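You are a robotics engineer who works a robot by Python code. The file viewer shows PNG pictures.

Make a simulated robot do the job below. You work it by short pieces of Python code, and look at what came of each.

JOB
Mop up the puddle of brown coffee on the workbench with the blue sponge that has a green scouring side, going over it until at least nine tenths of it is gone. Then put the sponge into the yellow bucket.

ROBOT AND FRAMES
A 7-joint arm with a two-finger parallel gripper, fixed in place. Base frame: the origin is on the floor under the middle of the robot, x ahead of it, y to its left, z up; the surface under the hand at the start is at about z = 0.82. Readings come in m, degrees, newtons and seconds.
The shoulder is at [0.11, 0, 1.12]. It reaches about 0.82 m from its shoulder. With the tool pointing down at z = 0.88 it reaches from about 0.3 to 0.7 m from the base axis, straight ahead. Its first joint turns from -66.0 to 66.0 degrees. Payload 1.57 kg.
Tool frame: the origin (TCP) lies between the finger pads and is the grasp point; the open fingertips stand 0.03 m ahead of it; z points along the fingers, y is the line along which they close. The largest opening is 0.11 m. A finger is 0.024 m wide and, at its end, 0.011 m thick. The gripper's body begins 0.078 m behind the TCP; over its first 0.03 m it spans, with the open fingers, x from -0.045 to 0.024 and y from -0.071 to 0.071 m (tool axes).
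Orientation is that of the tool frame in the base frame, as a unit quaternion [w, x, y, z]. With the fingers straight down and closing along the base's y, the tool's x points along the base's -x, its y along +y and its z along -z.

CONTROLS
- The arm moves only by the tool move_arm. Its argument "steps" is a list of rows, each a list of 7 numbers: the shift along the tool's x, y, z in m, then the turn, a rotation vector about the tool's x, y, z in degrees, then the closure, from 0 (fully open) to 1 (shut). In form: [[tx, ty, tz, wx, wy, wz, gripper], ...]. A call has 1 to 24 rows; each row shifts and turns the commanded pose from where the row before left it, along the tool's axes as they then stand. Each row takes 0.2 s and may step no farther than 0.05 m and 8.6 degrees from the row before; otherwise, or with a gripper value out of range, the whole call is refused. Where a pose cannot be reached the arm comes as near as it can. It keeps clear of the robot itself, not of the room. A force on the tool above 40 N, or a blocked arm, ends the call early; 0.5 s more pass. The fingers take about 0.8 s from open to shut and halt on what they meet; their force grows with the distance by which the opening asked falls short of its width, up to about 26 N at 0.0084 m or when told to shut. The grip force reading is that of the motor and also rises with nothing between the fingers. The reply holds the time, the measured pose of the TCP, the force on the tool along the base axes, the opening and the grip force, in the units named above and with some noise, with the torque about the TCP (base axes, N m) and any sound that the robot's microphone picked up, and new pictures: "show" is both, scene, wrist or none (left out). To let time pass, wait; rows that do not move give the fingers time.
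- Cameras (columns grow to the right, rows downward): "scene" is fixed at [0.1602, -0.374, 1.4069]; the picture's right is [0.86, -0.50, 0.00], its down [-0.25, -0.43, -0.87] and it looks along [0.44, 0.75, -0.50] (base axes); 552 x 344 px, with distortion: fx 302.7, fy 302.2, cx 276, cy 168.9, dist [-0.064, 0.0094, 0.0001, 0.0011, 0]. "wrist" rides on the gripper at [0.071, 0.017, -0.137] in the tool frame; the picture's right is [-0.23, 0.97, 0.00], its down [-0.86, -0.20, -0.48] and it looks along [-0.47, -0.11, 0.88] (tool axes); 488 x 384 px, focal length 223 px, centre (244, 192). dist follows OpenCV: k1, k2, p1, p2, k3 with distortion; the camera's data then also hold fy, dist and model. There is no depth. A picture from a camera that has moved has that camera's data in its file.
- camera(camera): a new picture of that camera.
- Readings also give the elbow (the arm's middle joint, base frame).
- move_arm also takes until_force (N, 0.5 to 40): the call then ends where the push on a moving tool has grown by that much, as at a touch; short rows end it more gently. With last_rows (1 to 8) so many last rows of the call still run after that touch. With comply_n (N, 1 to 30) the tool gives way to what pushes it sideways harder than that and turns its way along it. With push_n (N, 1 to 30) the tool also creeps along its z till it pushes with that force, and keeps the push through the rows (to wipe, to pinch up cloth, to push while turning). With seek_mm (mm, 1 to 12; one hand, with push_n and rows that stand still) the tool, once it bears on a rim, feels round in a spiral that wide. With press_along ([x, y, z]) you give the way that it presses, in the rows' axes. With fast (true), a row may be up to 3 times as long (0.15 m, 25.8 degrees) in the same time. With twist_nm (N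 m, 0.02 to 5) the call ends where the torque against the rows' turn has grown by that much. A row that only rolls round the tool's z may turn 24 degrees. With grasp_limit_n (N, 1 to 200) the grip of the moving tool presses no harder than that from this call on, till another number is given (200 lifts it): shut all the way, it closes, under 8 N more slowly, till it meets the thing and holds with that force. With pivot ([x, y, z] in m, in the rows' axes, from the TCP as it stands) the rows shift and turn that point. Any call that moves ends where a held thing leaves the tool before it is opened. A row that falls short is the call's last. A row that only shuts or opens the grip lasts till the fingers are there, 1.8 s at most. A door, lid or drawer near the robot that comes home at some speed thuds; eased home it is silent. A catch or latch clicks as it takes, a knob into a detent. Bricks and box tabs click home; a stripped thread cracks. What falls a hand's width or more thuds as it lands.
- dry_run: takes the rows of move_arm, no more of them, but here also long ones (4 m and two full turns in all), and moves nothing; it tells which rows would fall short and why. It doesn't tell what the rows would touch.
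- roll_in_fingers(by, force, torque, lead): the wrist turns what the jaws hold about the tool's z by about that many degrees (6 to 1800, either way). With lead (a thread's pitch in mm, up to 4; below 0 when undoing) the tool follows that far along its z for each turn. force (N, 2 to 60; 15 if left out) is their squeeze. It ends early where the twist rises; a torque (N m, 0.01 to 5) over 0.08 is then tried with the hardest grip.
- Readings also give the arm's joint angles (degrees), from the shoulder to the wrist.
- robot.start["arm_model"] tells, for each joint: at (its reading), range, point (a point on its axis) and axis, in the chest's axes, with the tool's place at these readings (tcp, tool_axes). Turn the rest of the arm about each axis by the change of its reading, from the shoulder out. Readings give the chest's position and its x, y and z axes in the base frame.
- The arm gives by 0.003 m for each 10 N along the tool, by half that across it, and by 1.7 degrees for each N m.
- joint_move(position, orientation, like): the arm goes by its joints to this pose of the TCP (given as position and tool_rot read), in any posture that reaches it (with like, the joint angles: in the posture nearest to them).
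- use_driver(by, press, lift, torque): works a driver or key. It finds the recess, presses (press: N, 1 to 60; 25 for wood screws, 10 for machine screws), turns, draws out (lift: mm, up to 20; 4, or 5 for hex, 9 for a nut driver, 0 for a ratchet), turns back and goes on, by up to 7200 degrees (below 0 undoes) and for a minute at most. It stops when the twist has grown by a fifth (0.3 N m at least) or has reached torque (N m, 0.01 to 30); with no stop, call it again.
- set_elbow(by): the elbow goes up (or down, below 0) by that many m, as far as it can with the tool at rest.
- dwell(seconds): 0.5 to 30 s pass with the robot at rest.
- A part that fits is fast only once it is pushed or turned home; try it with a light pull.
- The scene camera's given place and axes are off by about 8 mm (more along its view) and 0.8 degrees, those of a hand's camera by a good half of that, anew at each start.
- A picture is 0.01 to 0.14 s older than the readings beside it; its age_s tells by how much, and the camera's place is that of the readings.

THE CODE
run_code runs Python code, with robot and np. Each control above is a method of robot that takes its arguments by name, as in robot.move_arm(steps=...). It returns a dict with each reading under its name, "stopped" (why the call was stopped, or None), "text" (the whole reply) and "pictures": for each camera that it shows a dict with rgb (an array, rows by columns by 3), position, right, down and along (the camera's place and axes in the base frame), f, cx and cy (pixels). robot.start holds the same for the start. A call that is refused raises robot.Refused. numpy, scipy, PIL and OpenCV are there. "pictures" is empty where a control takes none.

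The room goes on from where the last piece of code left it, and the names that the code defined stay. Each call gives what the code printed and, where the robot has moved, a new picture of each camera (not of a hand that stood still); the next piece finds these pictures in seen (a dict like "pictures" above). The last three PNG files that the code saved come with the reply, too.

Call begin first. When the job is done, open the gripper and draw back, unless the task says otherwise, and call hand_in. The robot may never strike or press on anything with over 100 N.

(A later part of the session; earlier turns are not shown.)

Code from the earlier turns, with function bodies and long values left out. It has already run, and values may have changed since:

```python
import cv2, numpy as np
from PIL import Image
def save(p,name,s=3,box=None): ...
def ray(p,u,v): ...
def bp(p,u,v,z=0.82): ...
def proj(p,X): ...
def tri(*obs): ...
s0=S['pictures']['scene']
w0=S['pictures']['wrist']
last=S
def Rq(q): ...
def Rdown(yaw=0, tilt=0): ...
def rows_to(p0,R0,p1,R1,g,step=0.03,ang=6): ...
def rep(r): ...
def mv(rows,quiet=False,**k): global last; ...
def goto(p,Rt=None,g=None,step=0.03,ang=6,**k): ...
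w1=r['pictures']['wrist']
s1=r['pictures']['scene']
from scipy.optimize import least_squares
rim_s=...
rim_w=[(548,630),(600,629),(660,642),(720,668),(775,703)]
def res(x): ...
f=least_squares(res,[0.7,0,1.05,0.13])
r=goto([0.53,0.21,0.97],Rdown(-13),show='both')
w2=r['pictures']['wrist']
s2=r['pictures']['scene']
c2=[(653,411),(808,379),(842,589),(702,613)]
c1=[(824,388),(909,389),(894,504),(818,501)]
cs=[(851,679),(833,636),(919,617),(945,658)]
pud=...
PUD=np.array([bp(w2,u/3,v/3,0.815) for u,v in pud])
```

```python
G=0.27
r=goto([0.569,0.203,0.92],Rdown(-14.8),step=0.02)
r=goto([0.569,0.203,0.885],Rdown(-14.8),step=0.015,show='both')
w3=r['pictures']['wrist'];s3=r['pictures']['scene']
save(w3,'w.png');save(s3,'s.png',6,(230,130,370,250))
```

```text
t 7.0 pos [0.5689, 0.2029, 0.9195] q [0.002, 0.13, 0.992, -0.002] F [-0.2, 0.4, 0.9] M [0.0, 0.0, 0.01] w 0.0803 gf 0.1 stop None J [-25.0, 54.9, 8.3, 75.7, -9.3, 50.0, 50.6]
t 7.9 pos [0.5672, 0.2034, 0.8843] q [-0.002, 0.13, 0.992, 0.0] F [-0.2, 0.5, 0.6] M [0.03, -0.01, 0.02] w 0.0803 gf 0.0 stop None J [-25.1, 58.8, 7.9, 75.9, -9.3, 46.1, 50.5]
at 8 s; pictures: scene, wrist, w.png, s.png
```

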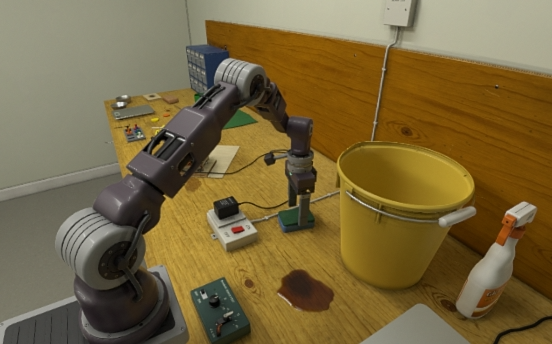

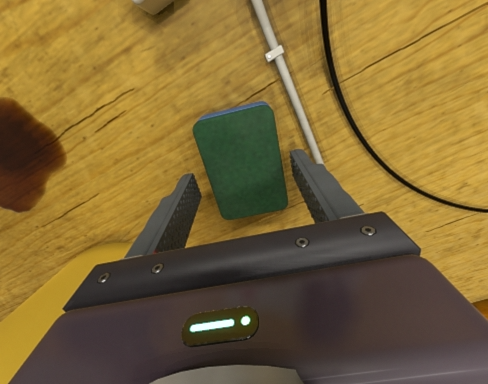

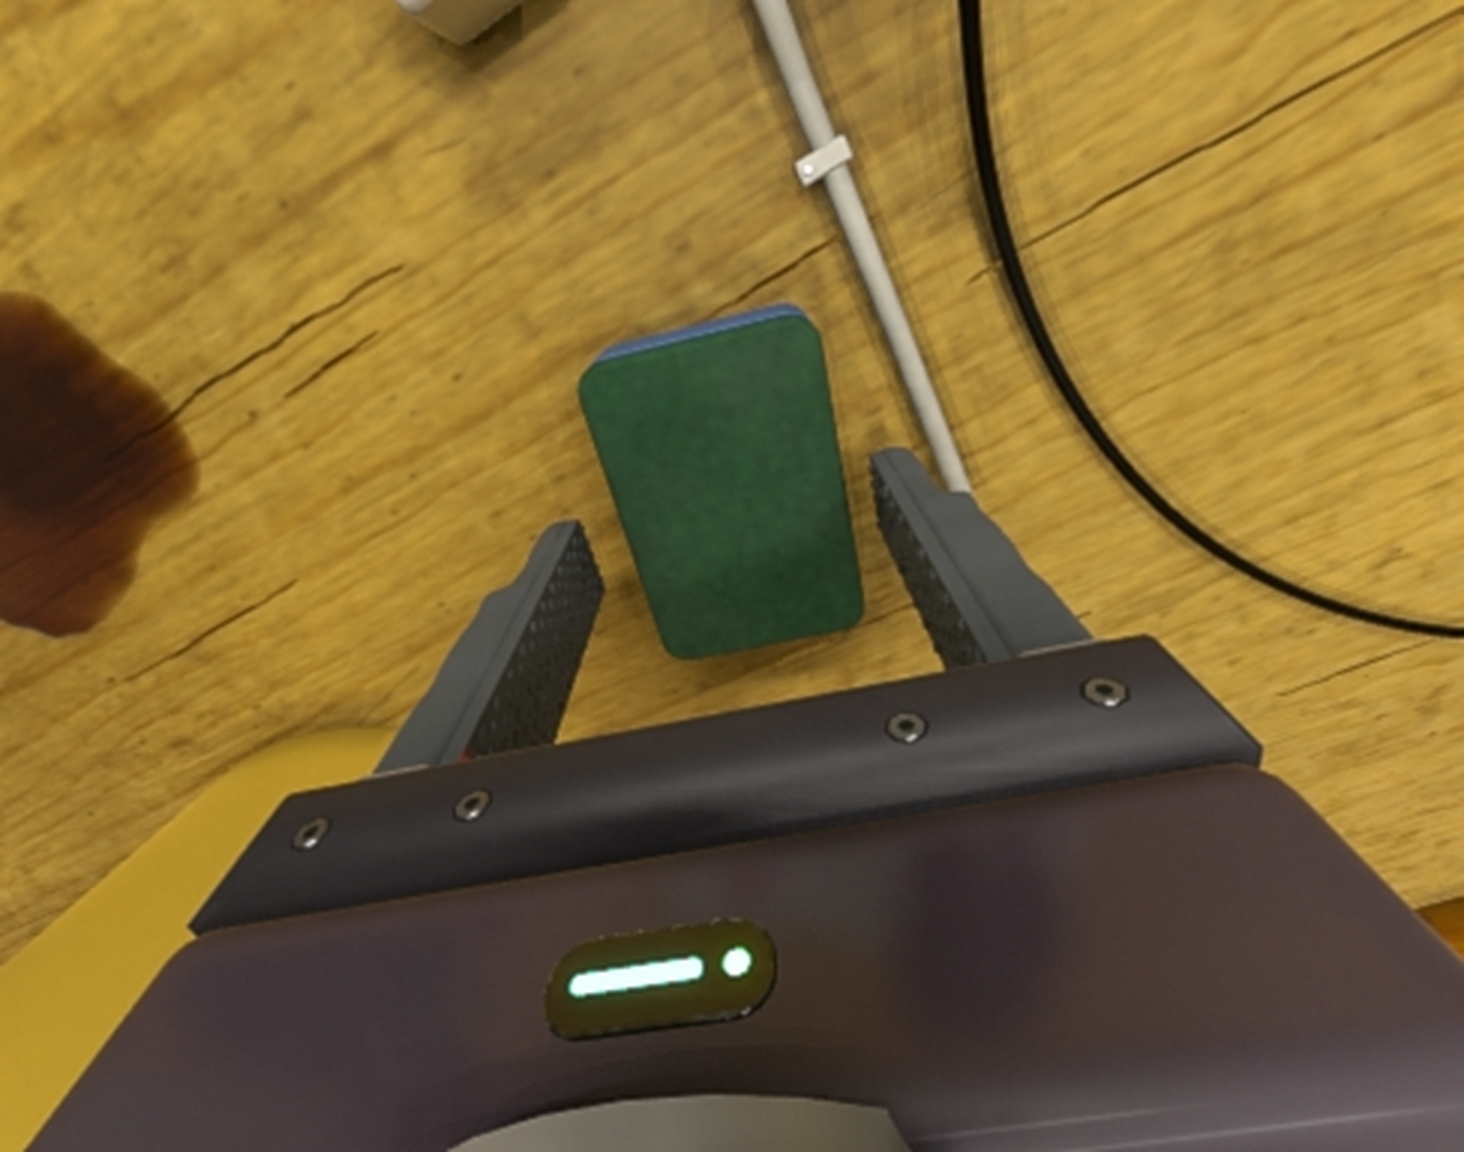

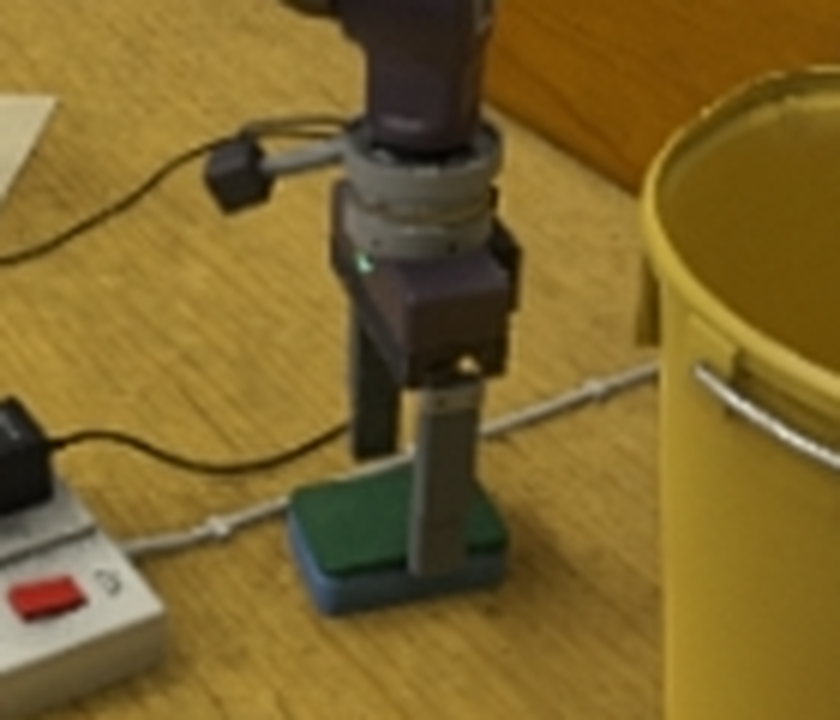

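```python
c3=[(574,368),(815,311),(866,622),(672,665)]
for a,b in zip(c3,c2): print(tri((w3,a[0]/3,a[1]/3),(w2,b[0]/3,b[1]/3)))
print(np.mean([bp(w3,u/3,v/3,0.843) for u,v in c3],0))
r=goto([0.569,0.203,0.858],Rdown(-14.8),step=0.005,until_force=4)
if not r['stopped']:
    r=mv([[0,0,0.0015,0,0,0,G]]*14,until_force=3,show='both')
print(r['text'])
```

```text
(array([0.5127, 0.1885, 0.8577]), [0.0001, 0.0001])
(array([0.5296, 0.2447, 0.8475]), [0.0003, 0.0003])
(array([0.6501, 0.2176, 0.7987]), [0.0008, 0.0008])
(array([0.6053, 0.1601, 0.8455]), [0.0004, 0.0004])
[0.5676 0.2021 0.843 ]
t 9.5 pos [0.5705, 0.203, 0.858] q [-0.002, 0.13, 0.992, 0.0] F [-0.5, 0.0, 0.7] M [0.01, 0.02, -0.01] w 0.0803 gf 0.1 stop None J [-25.2, 62.2, 7.6, 74.7, -9.5, 43.9, 50.6]
t 11.7 pos [0.5692, 0.2032, 0.8507] q [-0.002, 0.13, 0.992, 0.001] F [0.1, 0.3, -0.1] M [0.0, -0.01, -0.03] w 0.0803 gf 0.0 stop stopped in row 8: the force on the tool changed by as much as was asked; the commanded pose now lies on the row's line, as far along as the tool got J [-25.3, 63.1, 7.4, 74.8, -9.5, 42.8, 50.5]
time_s: 11.7
position: [0.5692, 0.2032, 0.8507]
tool_rot: [-0.002, 0.13, 0.992, 0.001]
wrist_force: [0.1, 0.3, -0.1]
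moment: [0.0, -0.01, -0.03]
grip_width: 0.0803
grip_force: 0.0
joint angles: [-25.3, 63.1, 7.4, 74.8, -9.5, 42.8, 50.5]
elbow: [0.3908, 0.1364, 1.2485]
joints allow a turn about the tool's z of: [160.0, -260.0]
chest position: [0.1091, 0.0009, 1.1192]
chest axes: [[1.0, 0.0, 0.0], [0.0, 1.0, 0.0], [0.0, 0.0, 1.0]]
stopped in row 8: the force on the tool changed by as much as was asked; the commanded pose now lies on the row's line, as far along as the tool got
at 12 s; pictures: scene, wrist
```

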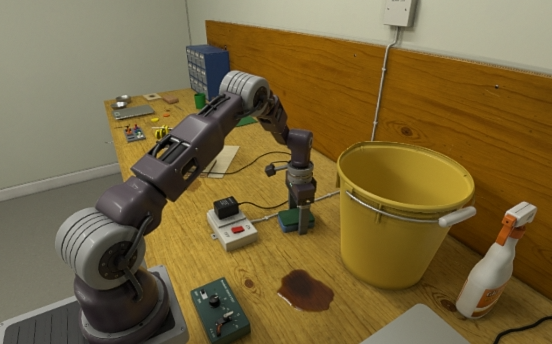

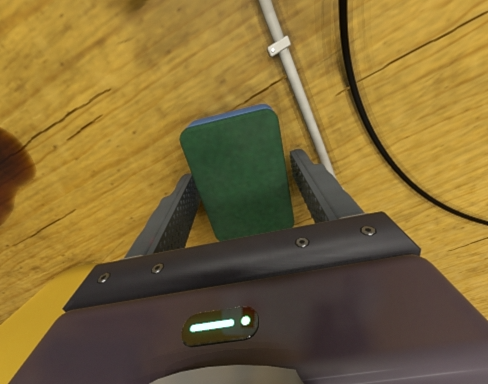

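```python
r=mv([[0,0,0.0007,0,0,0,G]]*12,until_force=4,show='both')
save(r['pictures']['wrist'],'w.png',5,(130,80,370,270));save(r['pictures']['scene'],'s.png',10,(260,170,340,250))
```

```text
t 12.8 pos [0.5688, 0.2019, 0.8501] q [-0.002, 0.13, 0.992, 0.001] F [-0.4, 0.1, 0.6] M [-0.01, -0.01, 0.0] w 0.0803 gf 0.0 stop stopped in row 3: the force on the tool changed by as much as was asked; the commanded pose now lies on the row's line, as far along as the tool got J [-25.2, 63.0, 7.3, 75.1, -9.5, 42.6, 50.5]
at 13 s; pictures: scene, wrist, w.png, s.png
```

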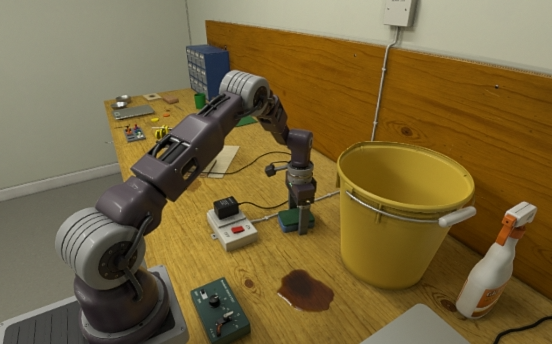

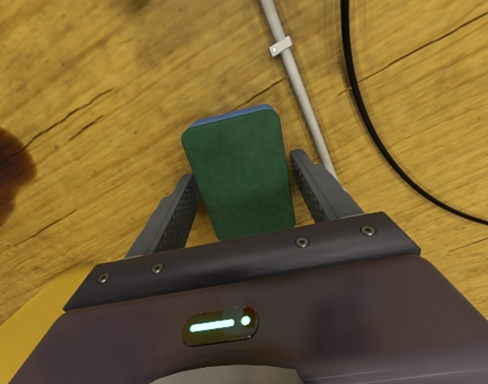

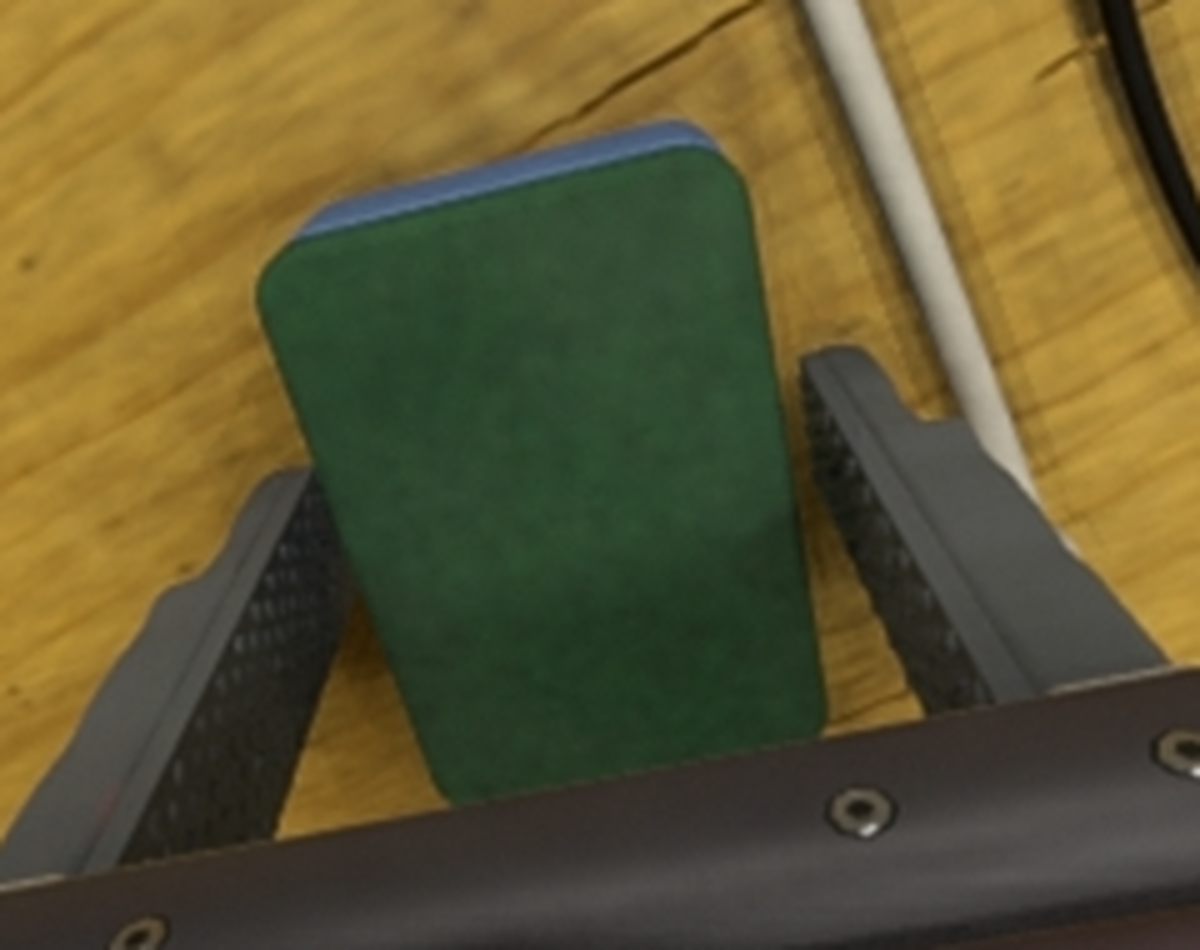

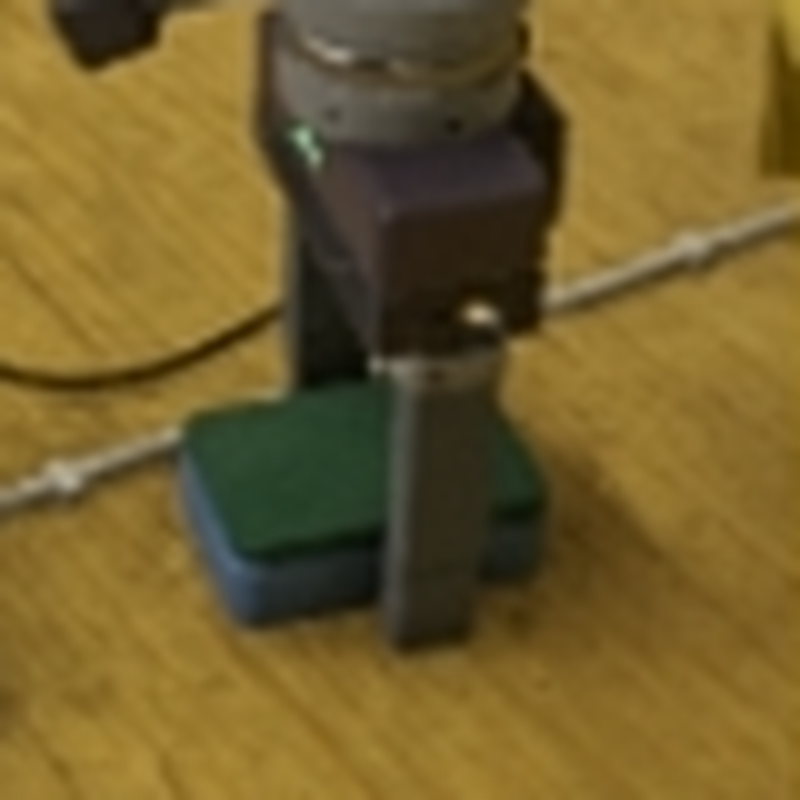

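```python
print(np.mean([bp(w3,u/3,v/3,0.85) for u,v in c3],0))
r=goto([0.566,0.2033,0.859],Rdown(-14.8),step=0.004)
G=1.0
r=mv([[0,0,0,0,0,0,G]]*4,grasp_limit_n=14,show='both')
save(r['pictures']['wrist'],'w.png',5,(130,80,370,270));save(r['pictures']['scene'],'s.png',10,(260,170,340,250))
```

```text
[0.565  0.2035 0.85  ]
t 13.9 pos [0.5666, 0.2051, 0.8589] q [0.002, 0.13, 0.991, -0.001] F [0.4, 0.0, -0.6] M [-0.01, -0.01, -0.01] w 0.0803 gf 0.0 stop None J [-26.0, 61.5, 6.8, 76.3, -9.4, 42.6, 51.1]
t 16.9 pos [0.5656, 0.2045, 0.8608] q [0.004, 0.125, 0.992, -0.002] F [-0.3, 0.3, 2.1] M [0.0, 0.01, 0.02] w 0.04 gf 9.0 stop None J [-26.0, 61.5, 6.9, 76.3, -9.5, 42.6, 50.7]
at 17 s; pictures: scene, wrist, w.png, s.png
```

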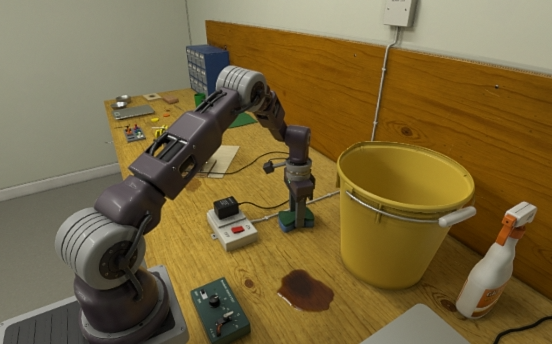

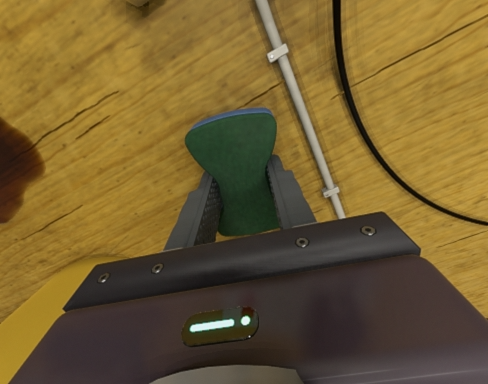

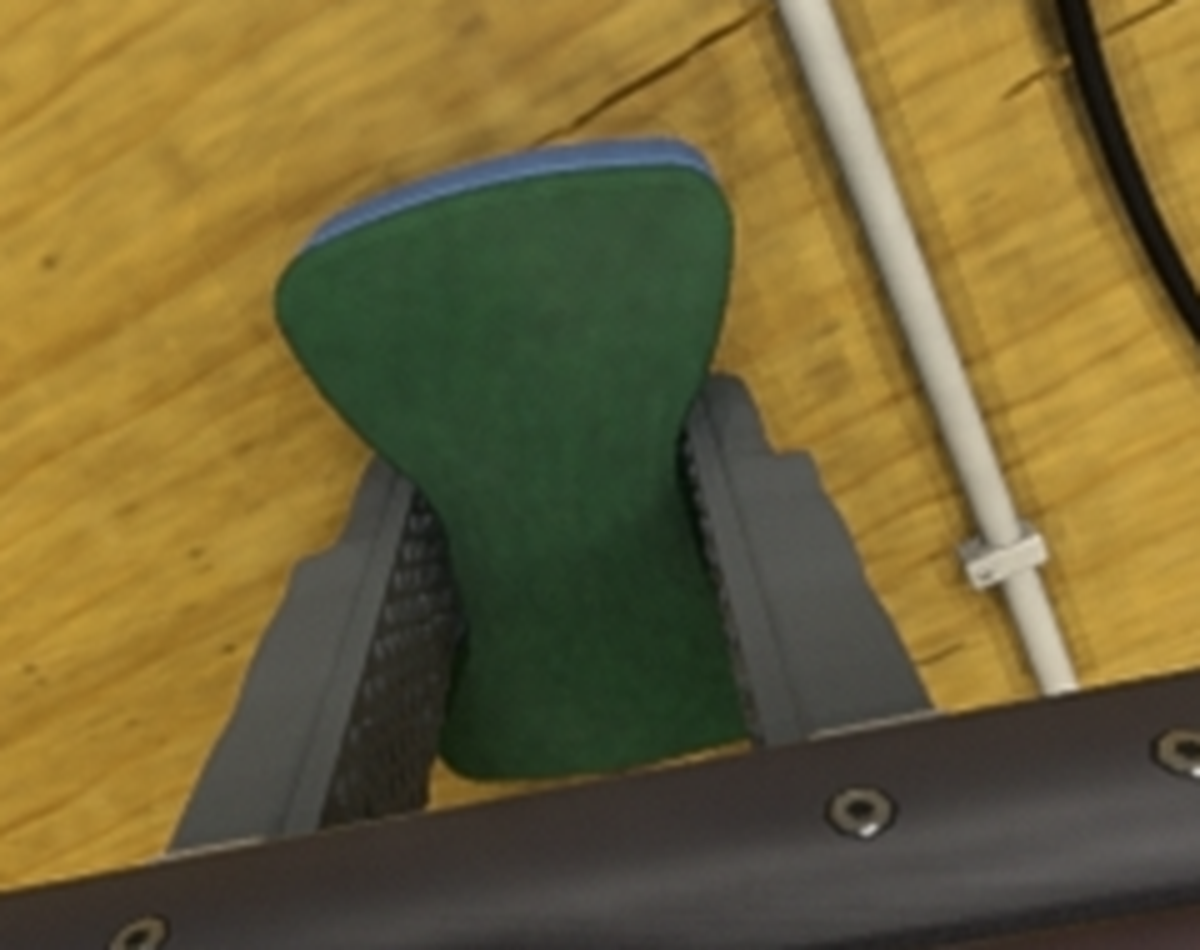

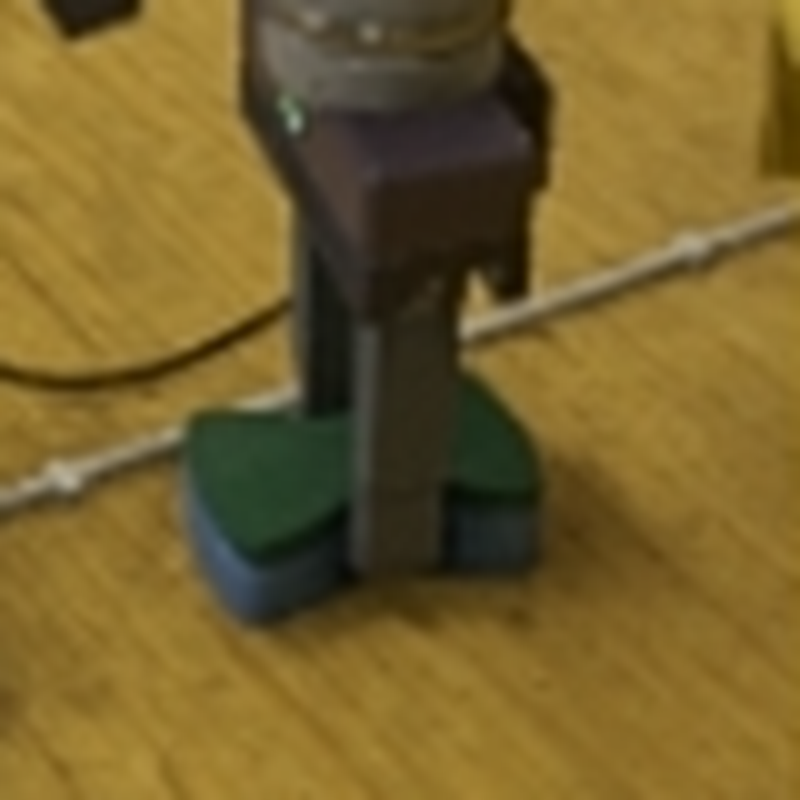

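```python
G=0.61
r=mv([[0,0,0,0,0,0,G]]*6)
r=goto([0.565,0.203,0.91],Rdown(-14.8),step=0.012,show='both')
save(r['pictures']['wrist'],'w.png',5,(130,80,370,270));save(r['pictures']['scene'],'s.png',10,(260,170,340,250))
```

```text
t 18.3 pos [0.5655, 0.2045, 0.8605] q [0.004, 0.125, 0.992, -0.002] F [-0.5, 0.3, 0.8] M [0.06, 0.01, 0.0] w 0.0455 gf 6.8 stop None J [-26.0, 61.5, 6.9, 76.4, -9.5, 42.5, 50.7]
t 19.7 pos [0.5678, 0.2008, 0.9085] q [0.001, 0.13, 0.992, 0.001] F [-0.2, 0.3, -0.9] M [-0.02, -0.04, -0.03] w 0.0455 gf 7.0 stop None J [-25.0, 55.9, 7.8, 76.0, -8.5, 48.7, 49.9]
at 20 s; pictures: scene, wrist, w.png, s.png
```

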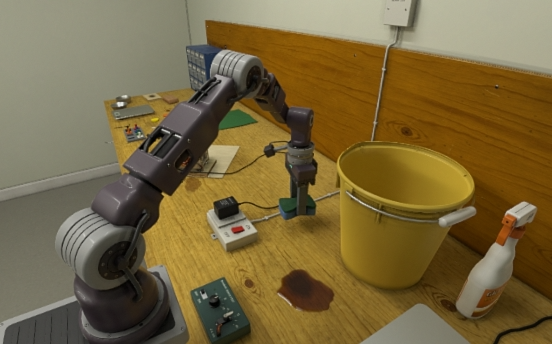

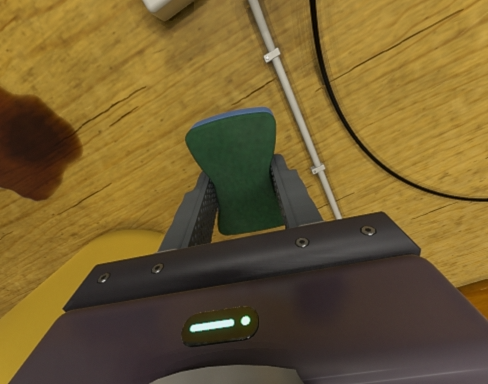

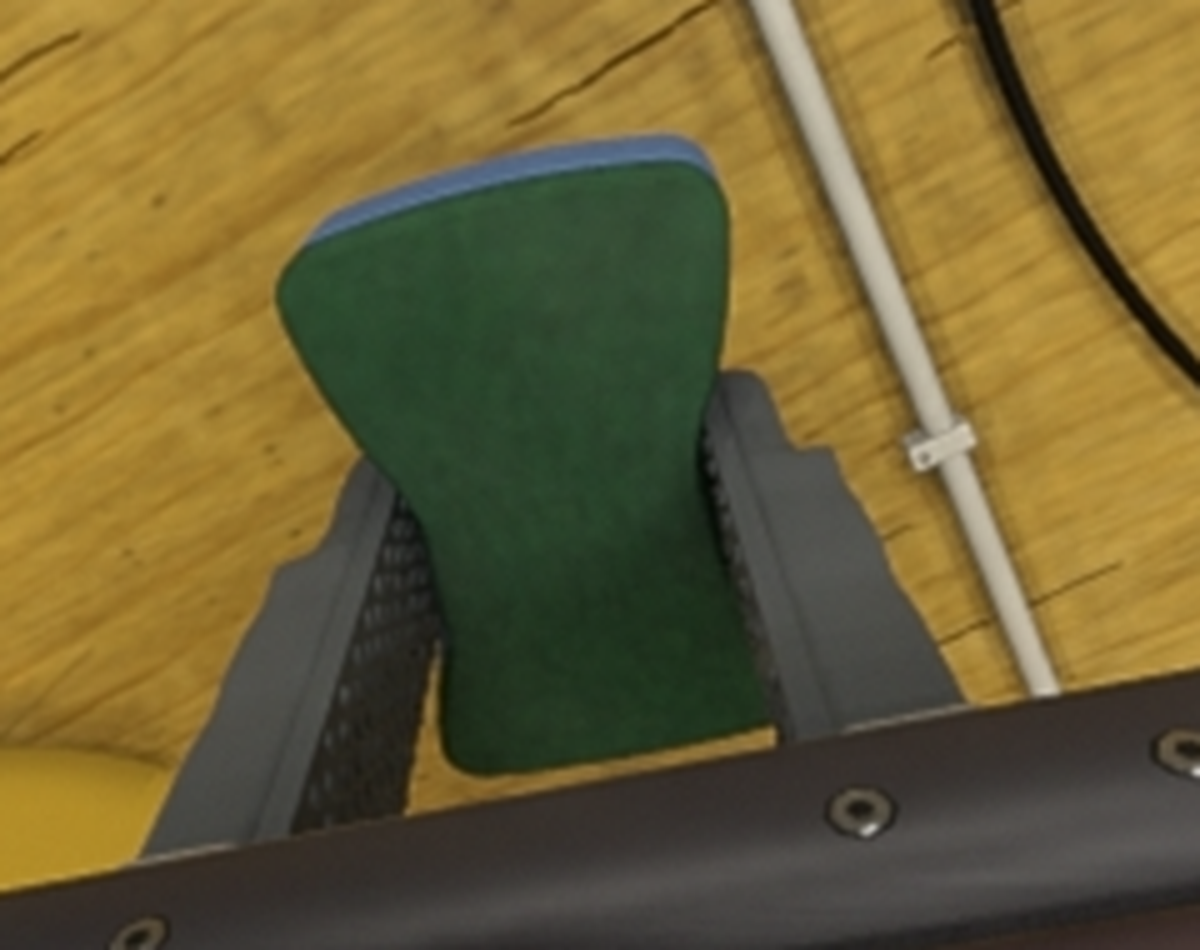

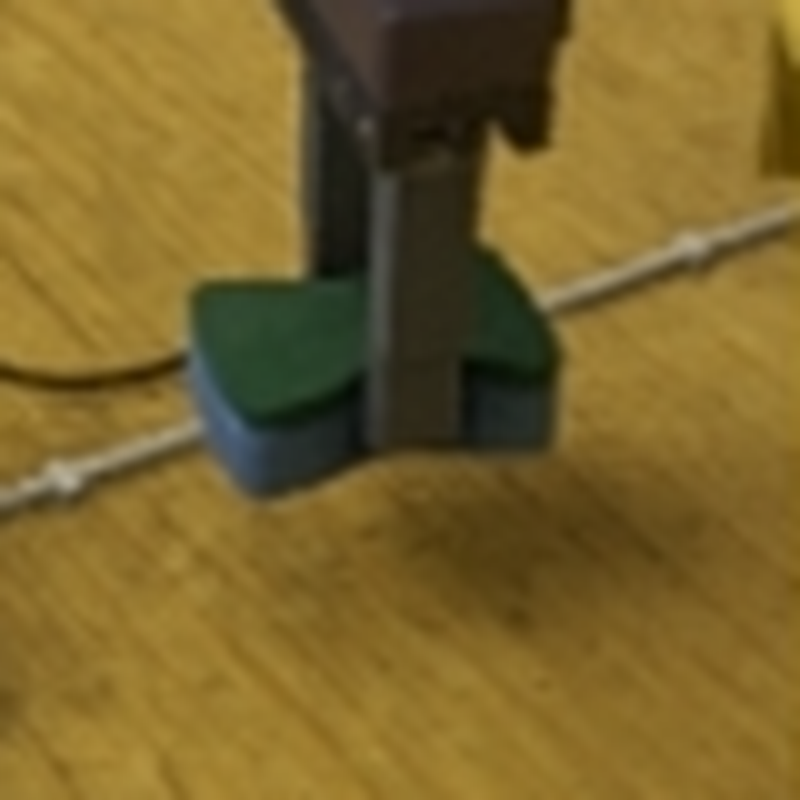

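```python
r=goto([0.50,0.17,0.94],Rdown(-8),step=0.02)
r=goto([0.45,0.11,0.94],Rdown(0),step=0.02,show='both')
w4=r['pictures']['wrist'];s4=r['pictures']['scene']
def top(p,x0=0.33,x1=0.58,y0=-0.17,y1=0.17,res=0.0004,z=0.82):
    xs=np.arange(x1,x0,-res);ys=np.arange(y1,y0,-res)
    X,Y=np.meshgrid(xs,ys,indexing='ij')
    uv=proj(p,np.stack([X.ravel(),Y.ravel(),np.full(X.size,z)],1)).reshape(*X.shape,2).astype(np.float32)
    im=cv2.remap(np.ascontiguousarray(p['rgb']),uv[...,0],uv[...,1],cv2.INTER_CUBIC)
    for x in np.arange(np.ceil(x0*20)/20,x1,0.05):
        i=int((x1-x)/res);cv2.line(im,(0,i),(12,i),(255,255,255),1);cv2.putText(im,'%.2f'%x,(14,i+4),0,0.4,(255,255,255),1)
    for y in np.arange(np.ceil(y0*20)/20,y1,0.05):
        j=int((y1-y)/res);cv2.line(im,(j,0),(j,12),(255,255,255),1);cv2.putText(im,'%.2f'%y,(j-15,24),0,0.4,(255,255,255),1)
    return im
Image.fromarray(np.hstack([top(w4),top(s4)])).save('t.png')
save(s4,'s.png')
```

```text
t 21.2 pos [0.4991, 0.173, 0.9388] q [-0.004, 0.072, 0.997, 0.003] F [1.8, -0.3, -0.8] M [0.02, 0.02, -0.01] w 0.0455 gf 6.8 stop None J [-25.3, 42.4, 7.2, 99.4, -7.1, 38.7, 44.3]
t 22.4 pos [0.4507, 0.1088, 0.9411] q [0.004, -0.003, 1.0, 0.0] F [-0.1, 0.4, 0.2] M [0.02, 0.01, 0.02] w 0.0455 gf 6.9 stop None J [-20.1, 34.6, 6.8, 118.7, -8.9, 27.0, 33.3]
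at 22 s; pictures: scene, wrist, t.png, s.png
```

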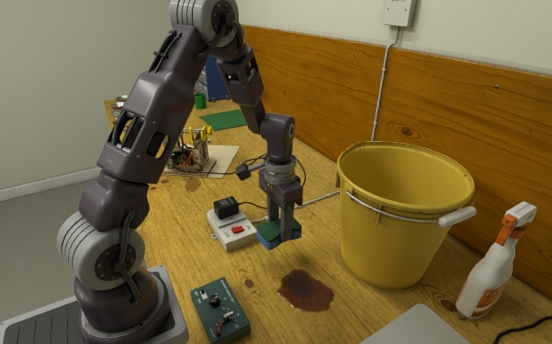

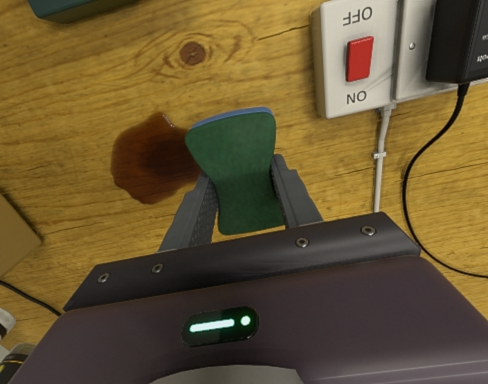

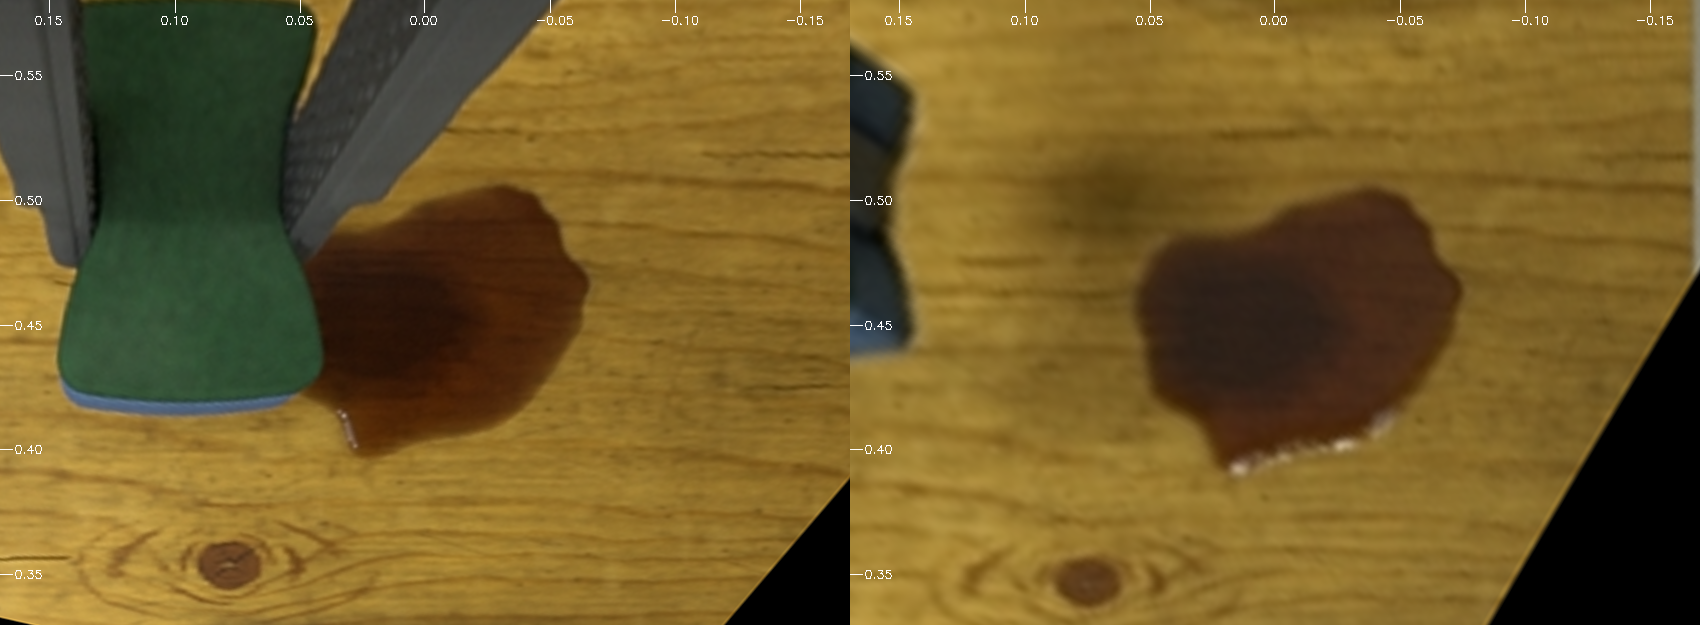

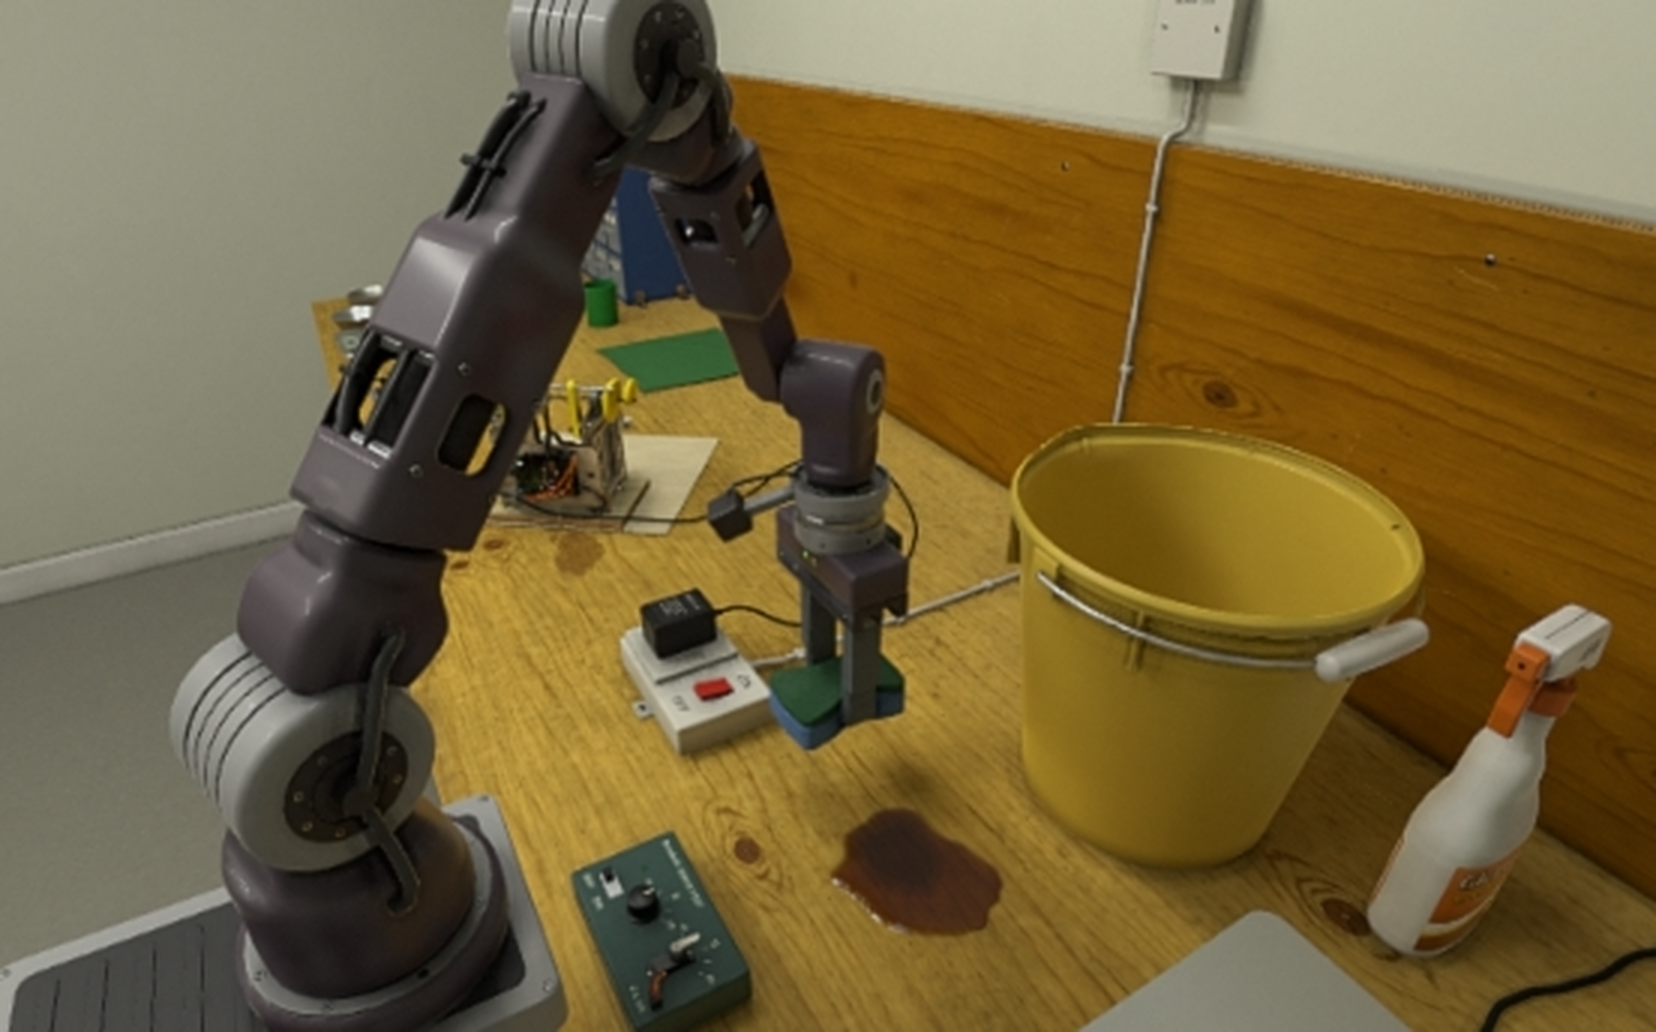

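```python
r=goto([0.445,0.095,0.872],Rdown(0),step=0.012)
print(robot.dwell(seconds=0.6)['wrist_force'])
for i in range(11):
    r=mv([[0,0,0.0015,0,0,0,G]]+[[0,0,0,0,0,0,G]]*4,quiet=True)
    print(r['position'],r['wrist_force'],r['moment'],r['grip_width'])
    if r['wrist_force'][2]>3.5 or r['position'][2]<0.8545: break
```

```text
t 24.1 pos [0.4437, 0.0941, 0.8719] q [-0.001, 0.002, 1.0, -0.001] F [0.5, 0.8, -0.4] M [0.01, -0.02, 0.0] w 0.0455 gf 6.6 stop None J [-21.3, 44.6, 3.0, 122.3, -9.6, 13.3, 33.0]
[0.8, 0.9, 0.5]
[0.4436, 0.0939, 0.8719] [0.8, -0.1, -0.9] [0.04, -0.02, 0.01] 0.0455
[0.4431, 0.0948, 0.8704] [0.1, -0.1, 0.4] [0.02, 0.0, 0.02] 0.0455
[0.4428, 0.0954, 0.8681] [0.3, -0.1, 0.9] [0.02, 0.01, -0.04] 0.0455
[0.4423, 0.0955, 0.8657] [-0.3, 0.2, 0.0] [0.0, 0.01, 0.0] 0.0455
[0.443, 0.0949, 0.8641] [0.4, -0.4, 0.4] [0.01, -0.01, 0.04] 0.0455
[0.4421, 0.0944, 0.863] [-0.2, -0.5, -0.5] [-0.01, -0.02, 0.03] 0.0455
[0.4436, 0.0941, 0.8614] [-0.8, 1.2, 0.8] [0.01, -0.02, 0.02] 0.0455
[0.4447, 0.0934, 0.8601] [0.1, 0.2, 1.4] [-0.03, 0.0, 0.04] 0.0455
[0.4436, 0.0942, 0.8595] [-0.2, 0.4, 2.5] [-0.01, 0.0, 0.02] 0.0454
[0.4437, 0.0949, 0.8571] [-0.2, 0.4, 3.5] [0.02, -0.01, 0.0] 0.0459
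[0.4442, 0.0935, 0.8578] [-0.7, -0.2, 4.7] [-0.01, -0.03, -0.03] 0.0459
at 37 s; pictures: scene, wrist
```

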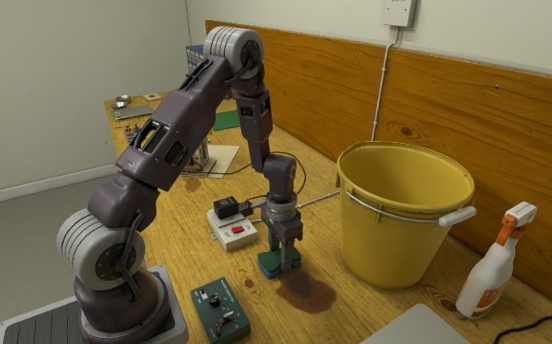

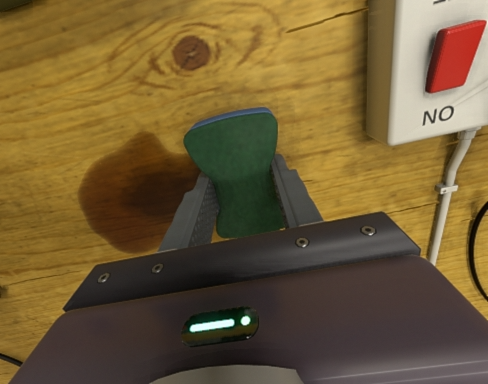

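```python
Image.fromarray(np.hstack([top(seen['wrist']),top(seen['scene'])])).save('t0.png')
def stroke(x,y,step=0.004,chunk=12,**k):
    R0=Rq(last['tool_rot']);p0=np.array(last['position'])
    d=np.array([x,y,p0[2]])-p0;n=max(1,int(np.ceil(np.linalg.norm(d)/step)))
    row=[*map(float,R0.inv().apply(d/n)),0,0,0,G]
    while n>0:
        m=min(n,chunk);n-=m
        r=mv([row]*m,quiet=True,**k)
        print(r['time_s'],r['position'],r['tool_rot'],r['wrist_force'],r['grip_width'],r['stopped'])
        if r['stopped'] or r['position'][2]<0.853 or np.linalg.norm(r['wrist_force'])>14: return False
    return True
stroke(0.444,0.0)
```

```text
39.6 [0.4441, 0.0483, 0.8572] [-0.004, 0.002, 1.0, 0.003] [0.0, 2.0, 3.1] 0.0455 None
42.4 [0.4437, 0.0013, 0.8573] [-0.004, 0.001, 1.0, 0.003] [-0.7, 2.1, 3.8] 0.0454 None
at 42 s; pictures: scene, wrist, t0.png
```

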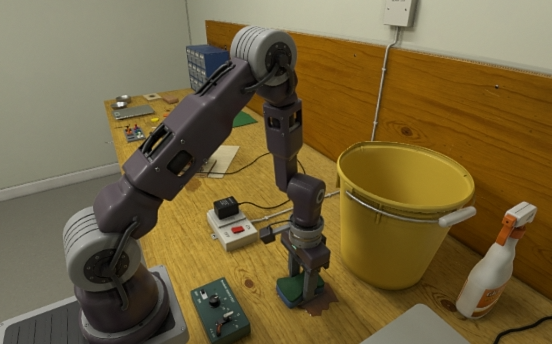

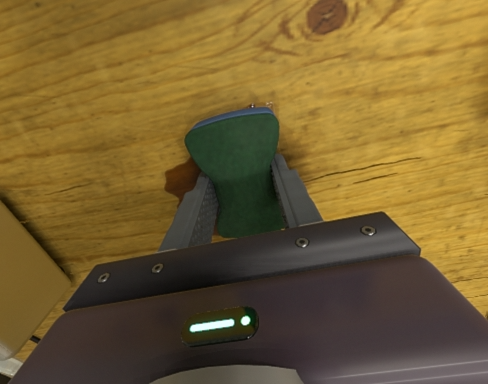

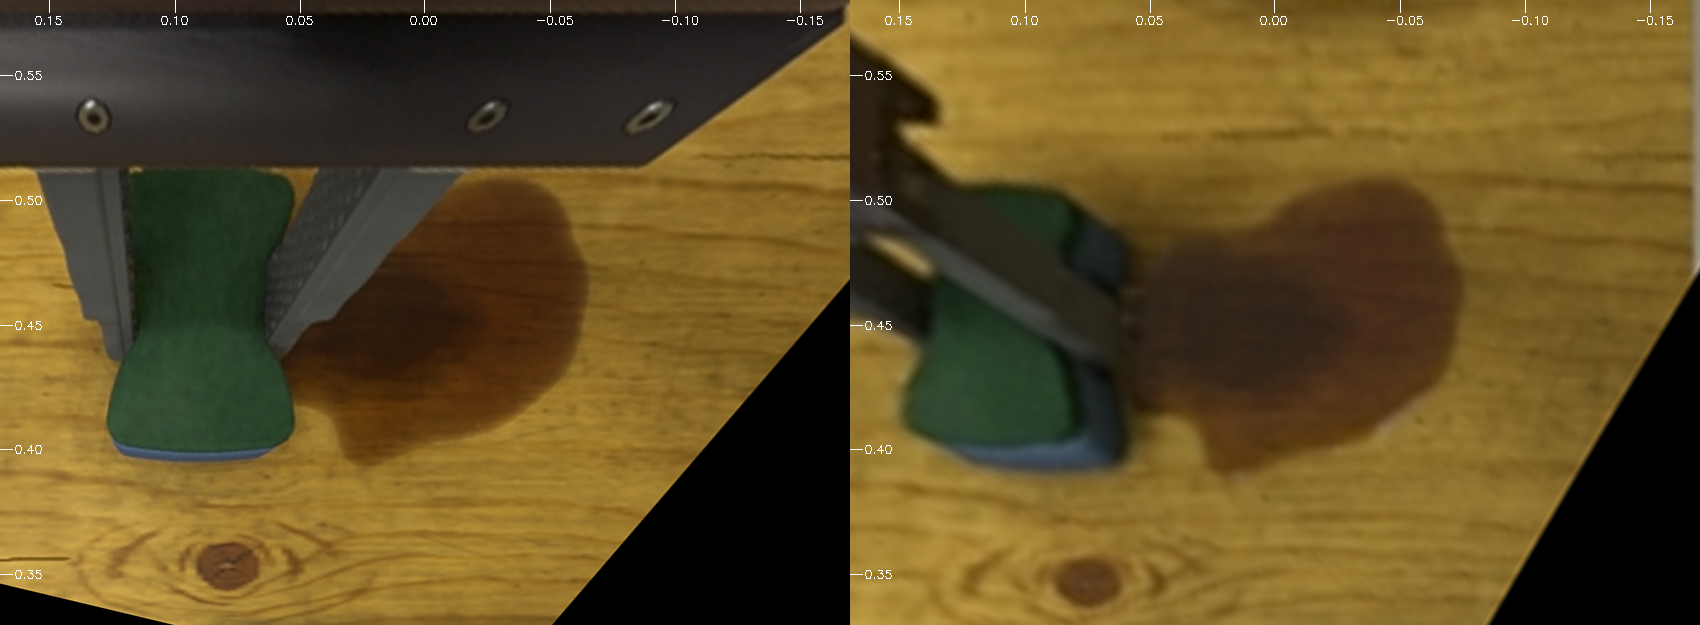

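```python
A=tri((w0,658/3,628/3),(w1,283/3,585/3));B=tri((w0,600/3,452/3),(w1,160/3,375/3));print(A,B)
if max(A[0][1],B[0][1])<-0.19:
    stroke(0.446,-0.09)
```

```text
(array([ 0.5299, -0.219 ,  0.9693]), [0.0012, 0.0012]) (array([ 0.3844, -0.2195,  0.9627]), [0.0009, 0.0009])
45.0 [0.4443, -0.0471, 0.8575] [-0.004, 0.002, 1.0, 0.004] [0.3, 3.2, 3.6] 0.0454 None
47.7 [0.4458, -0.0909, 0.8574] [-0.003, 0.0, 1.0, 0.004] [-0.1, 3.4, 3.3] 0.0454 None
at 48 s; pictures: scene, wrist
```

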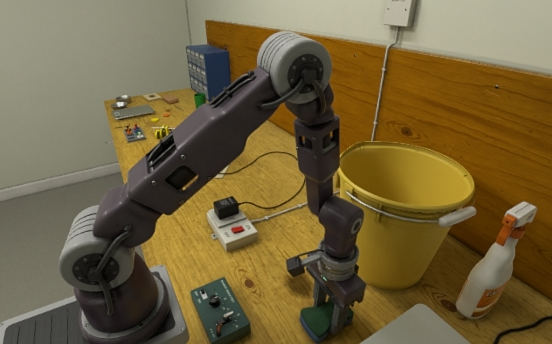

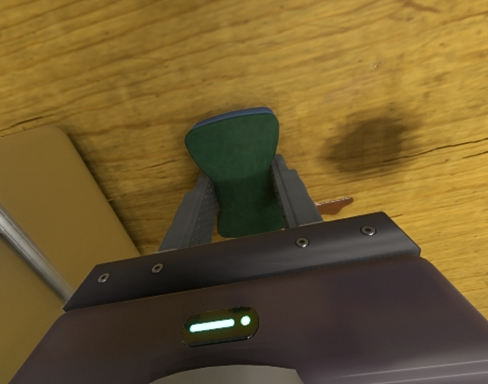

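```python
Image.fromarray(np.hstack([top(seen['wrist']),top(seen['scene'])])).save('t0.png')
ok=stroke(0.471,-0.09) and stroke(0.471,0.10)
r=mv([[0,0,0,0,0,0,G]]*2,show='both')
Image.fromarray(np.hstack([top(r['pictures']['wrist']),top(r['pictures']['scene'])])).save('t1.png')
```

```text
49.4 [0.4696, -0.0888, 0.8575] [-0.004, 0.001, 1.0, -0.002] [-2.4, 0.2, 3.9] 0.0454 None
52.3 [0.4703, -0.0448, 0.8573] [-0.001, 0.003, 1.0, -0.004] [0.7, -2.6, 3.9] 0.0457 None
55.1 [0.4711, 0.0023, 0.8573] [-0.001, 0.004, 1.0, -0.004] [0.9, -3.1, 3.8] 0.0456 None
57.8 [0.4715, 0.0495, 0.8568] [-0.001, 0.003, 1.0, -0.004] [0.0, -2.2, 3.6] 0.0456 None
60.5 [0.4705, 0.0949, 0.8573] [-0.001, 0.003, 1.0, -0.004] [0.1, -1.4, 3.2] 0.0456 None
t 61.0 pos [0.4705, 0.095, 0.8573] q [-0.001, 0.002, 1.0, -0.003] F [0.1, -1.3, 4.7] M [-0.08, 0.04, -0.01] w 0.0456 gf 7.4 stop None J [-18.4, 48.7, 5.0, 116.2, -14.8, 15.9, 36.2]
at 61 s; pictures: scene, wrist, t0.png, t1.png
```

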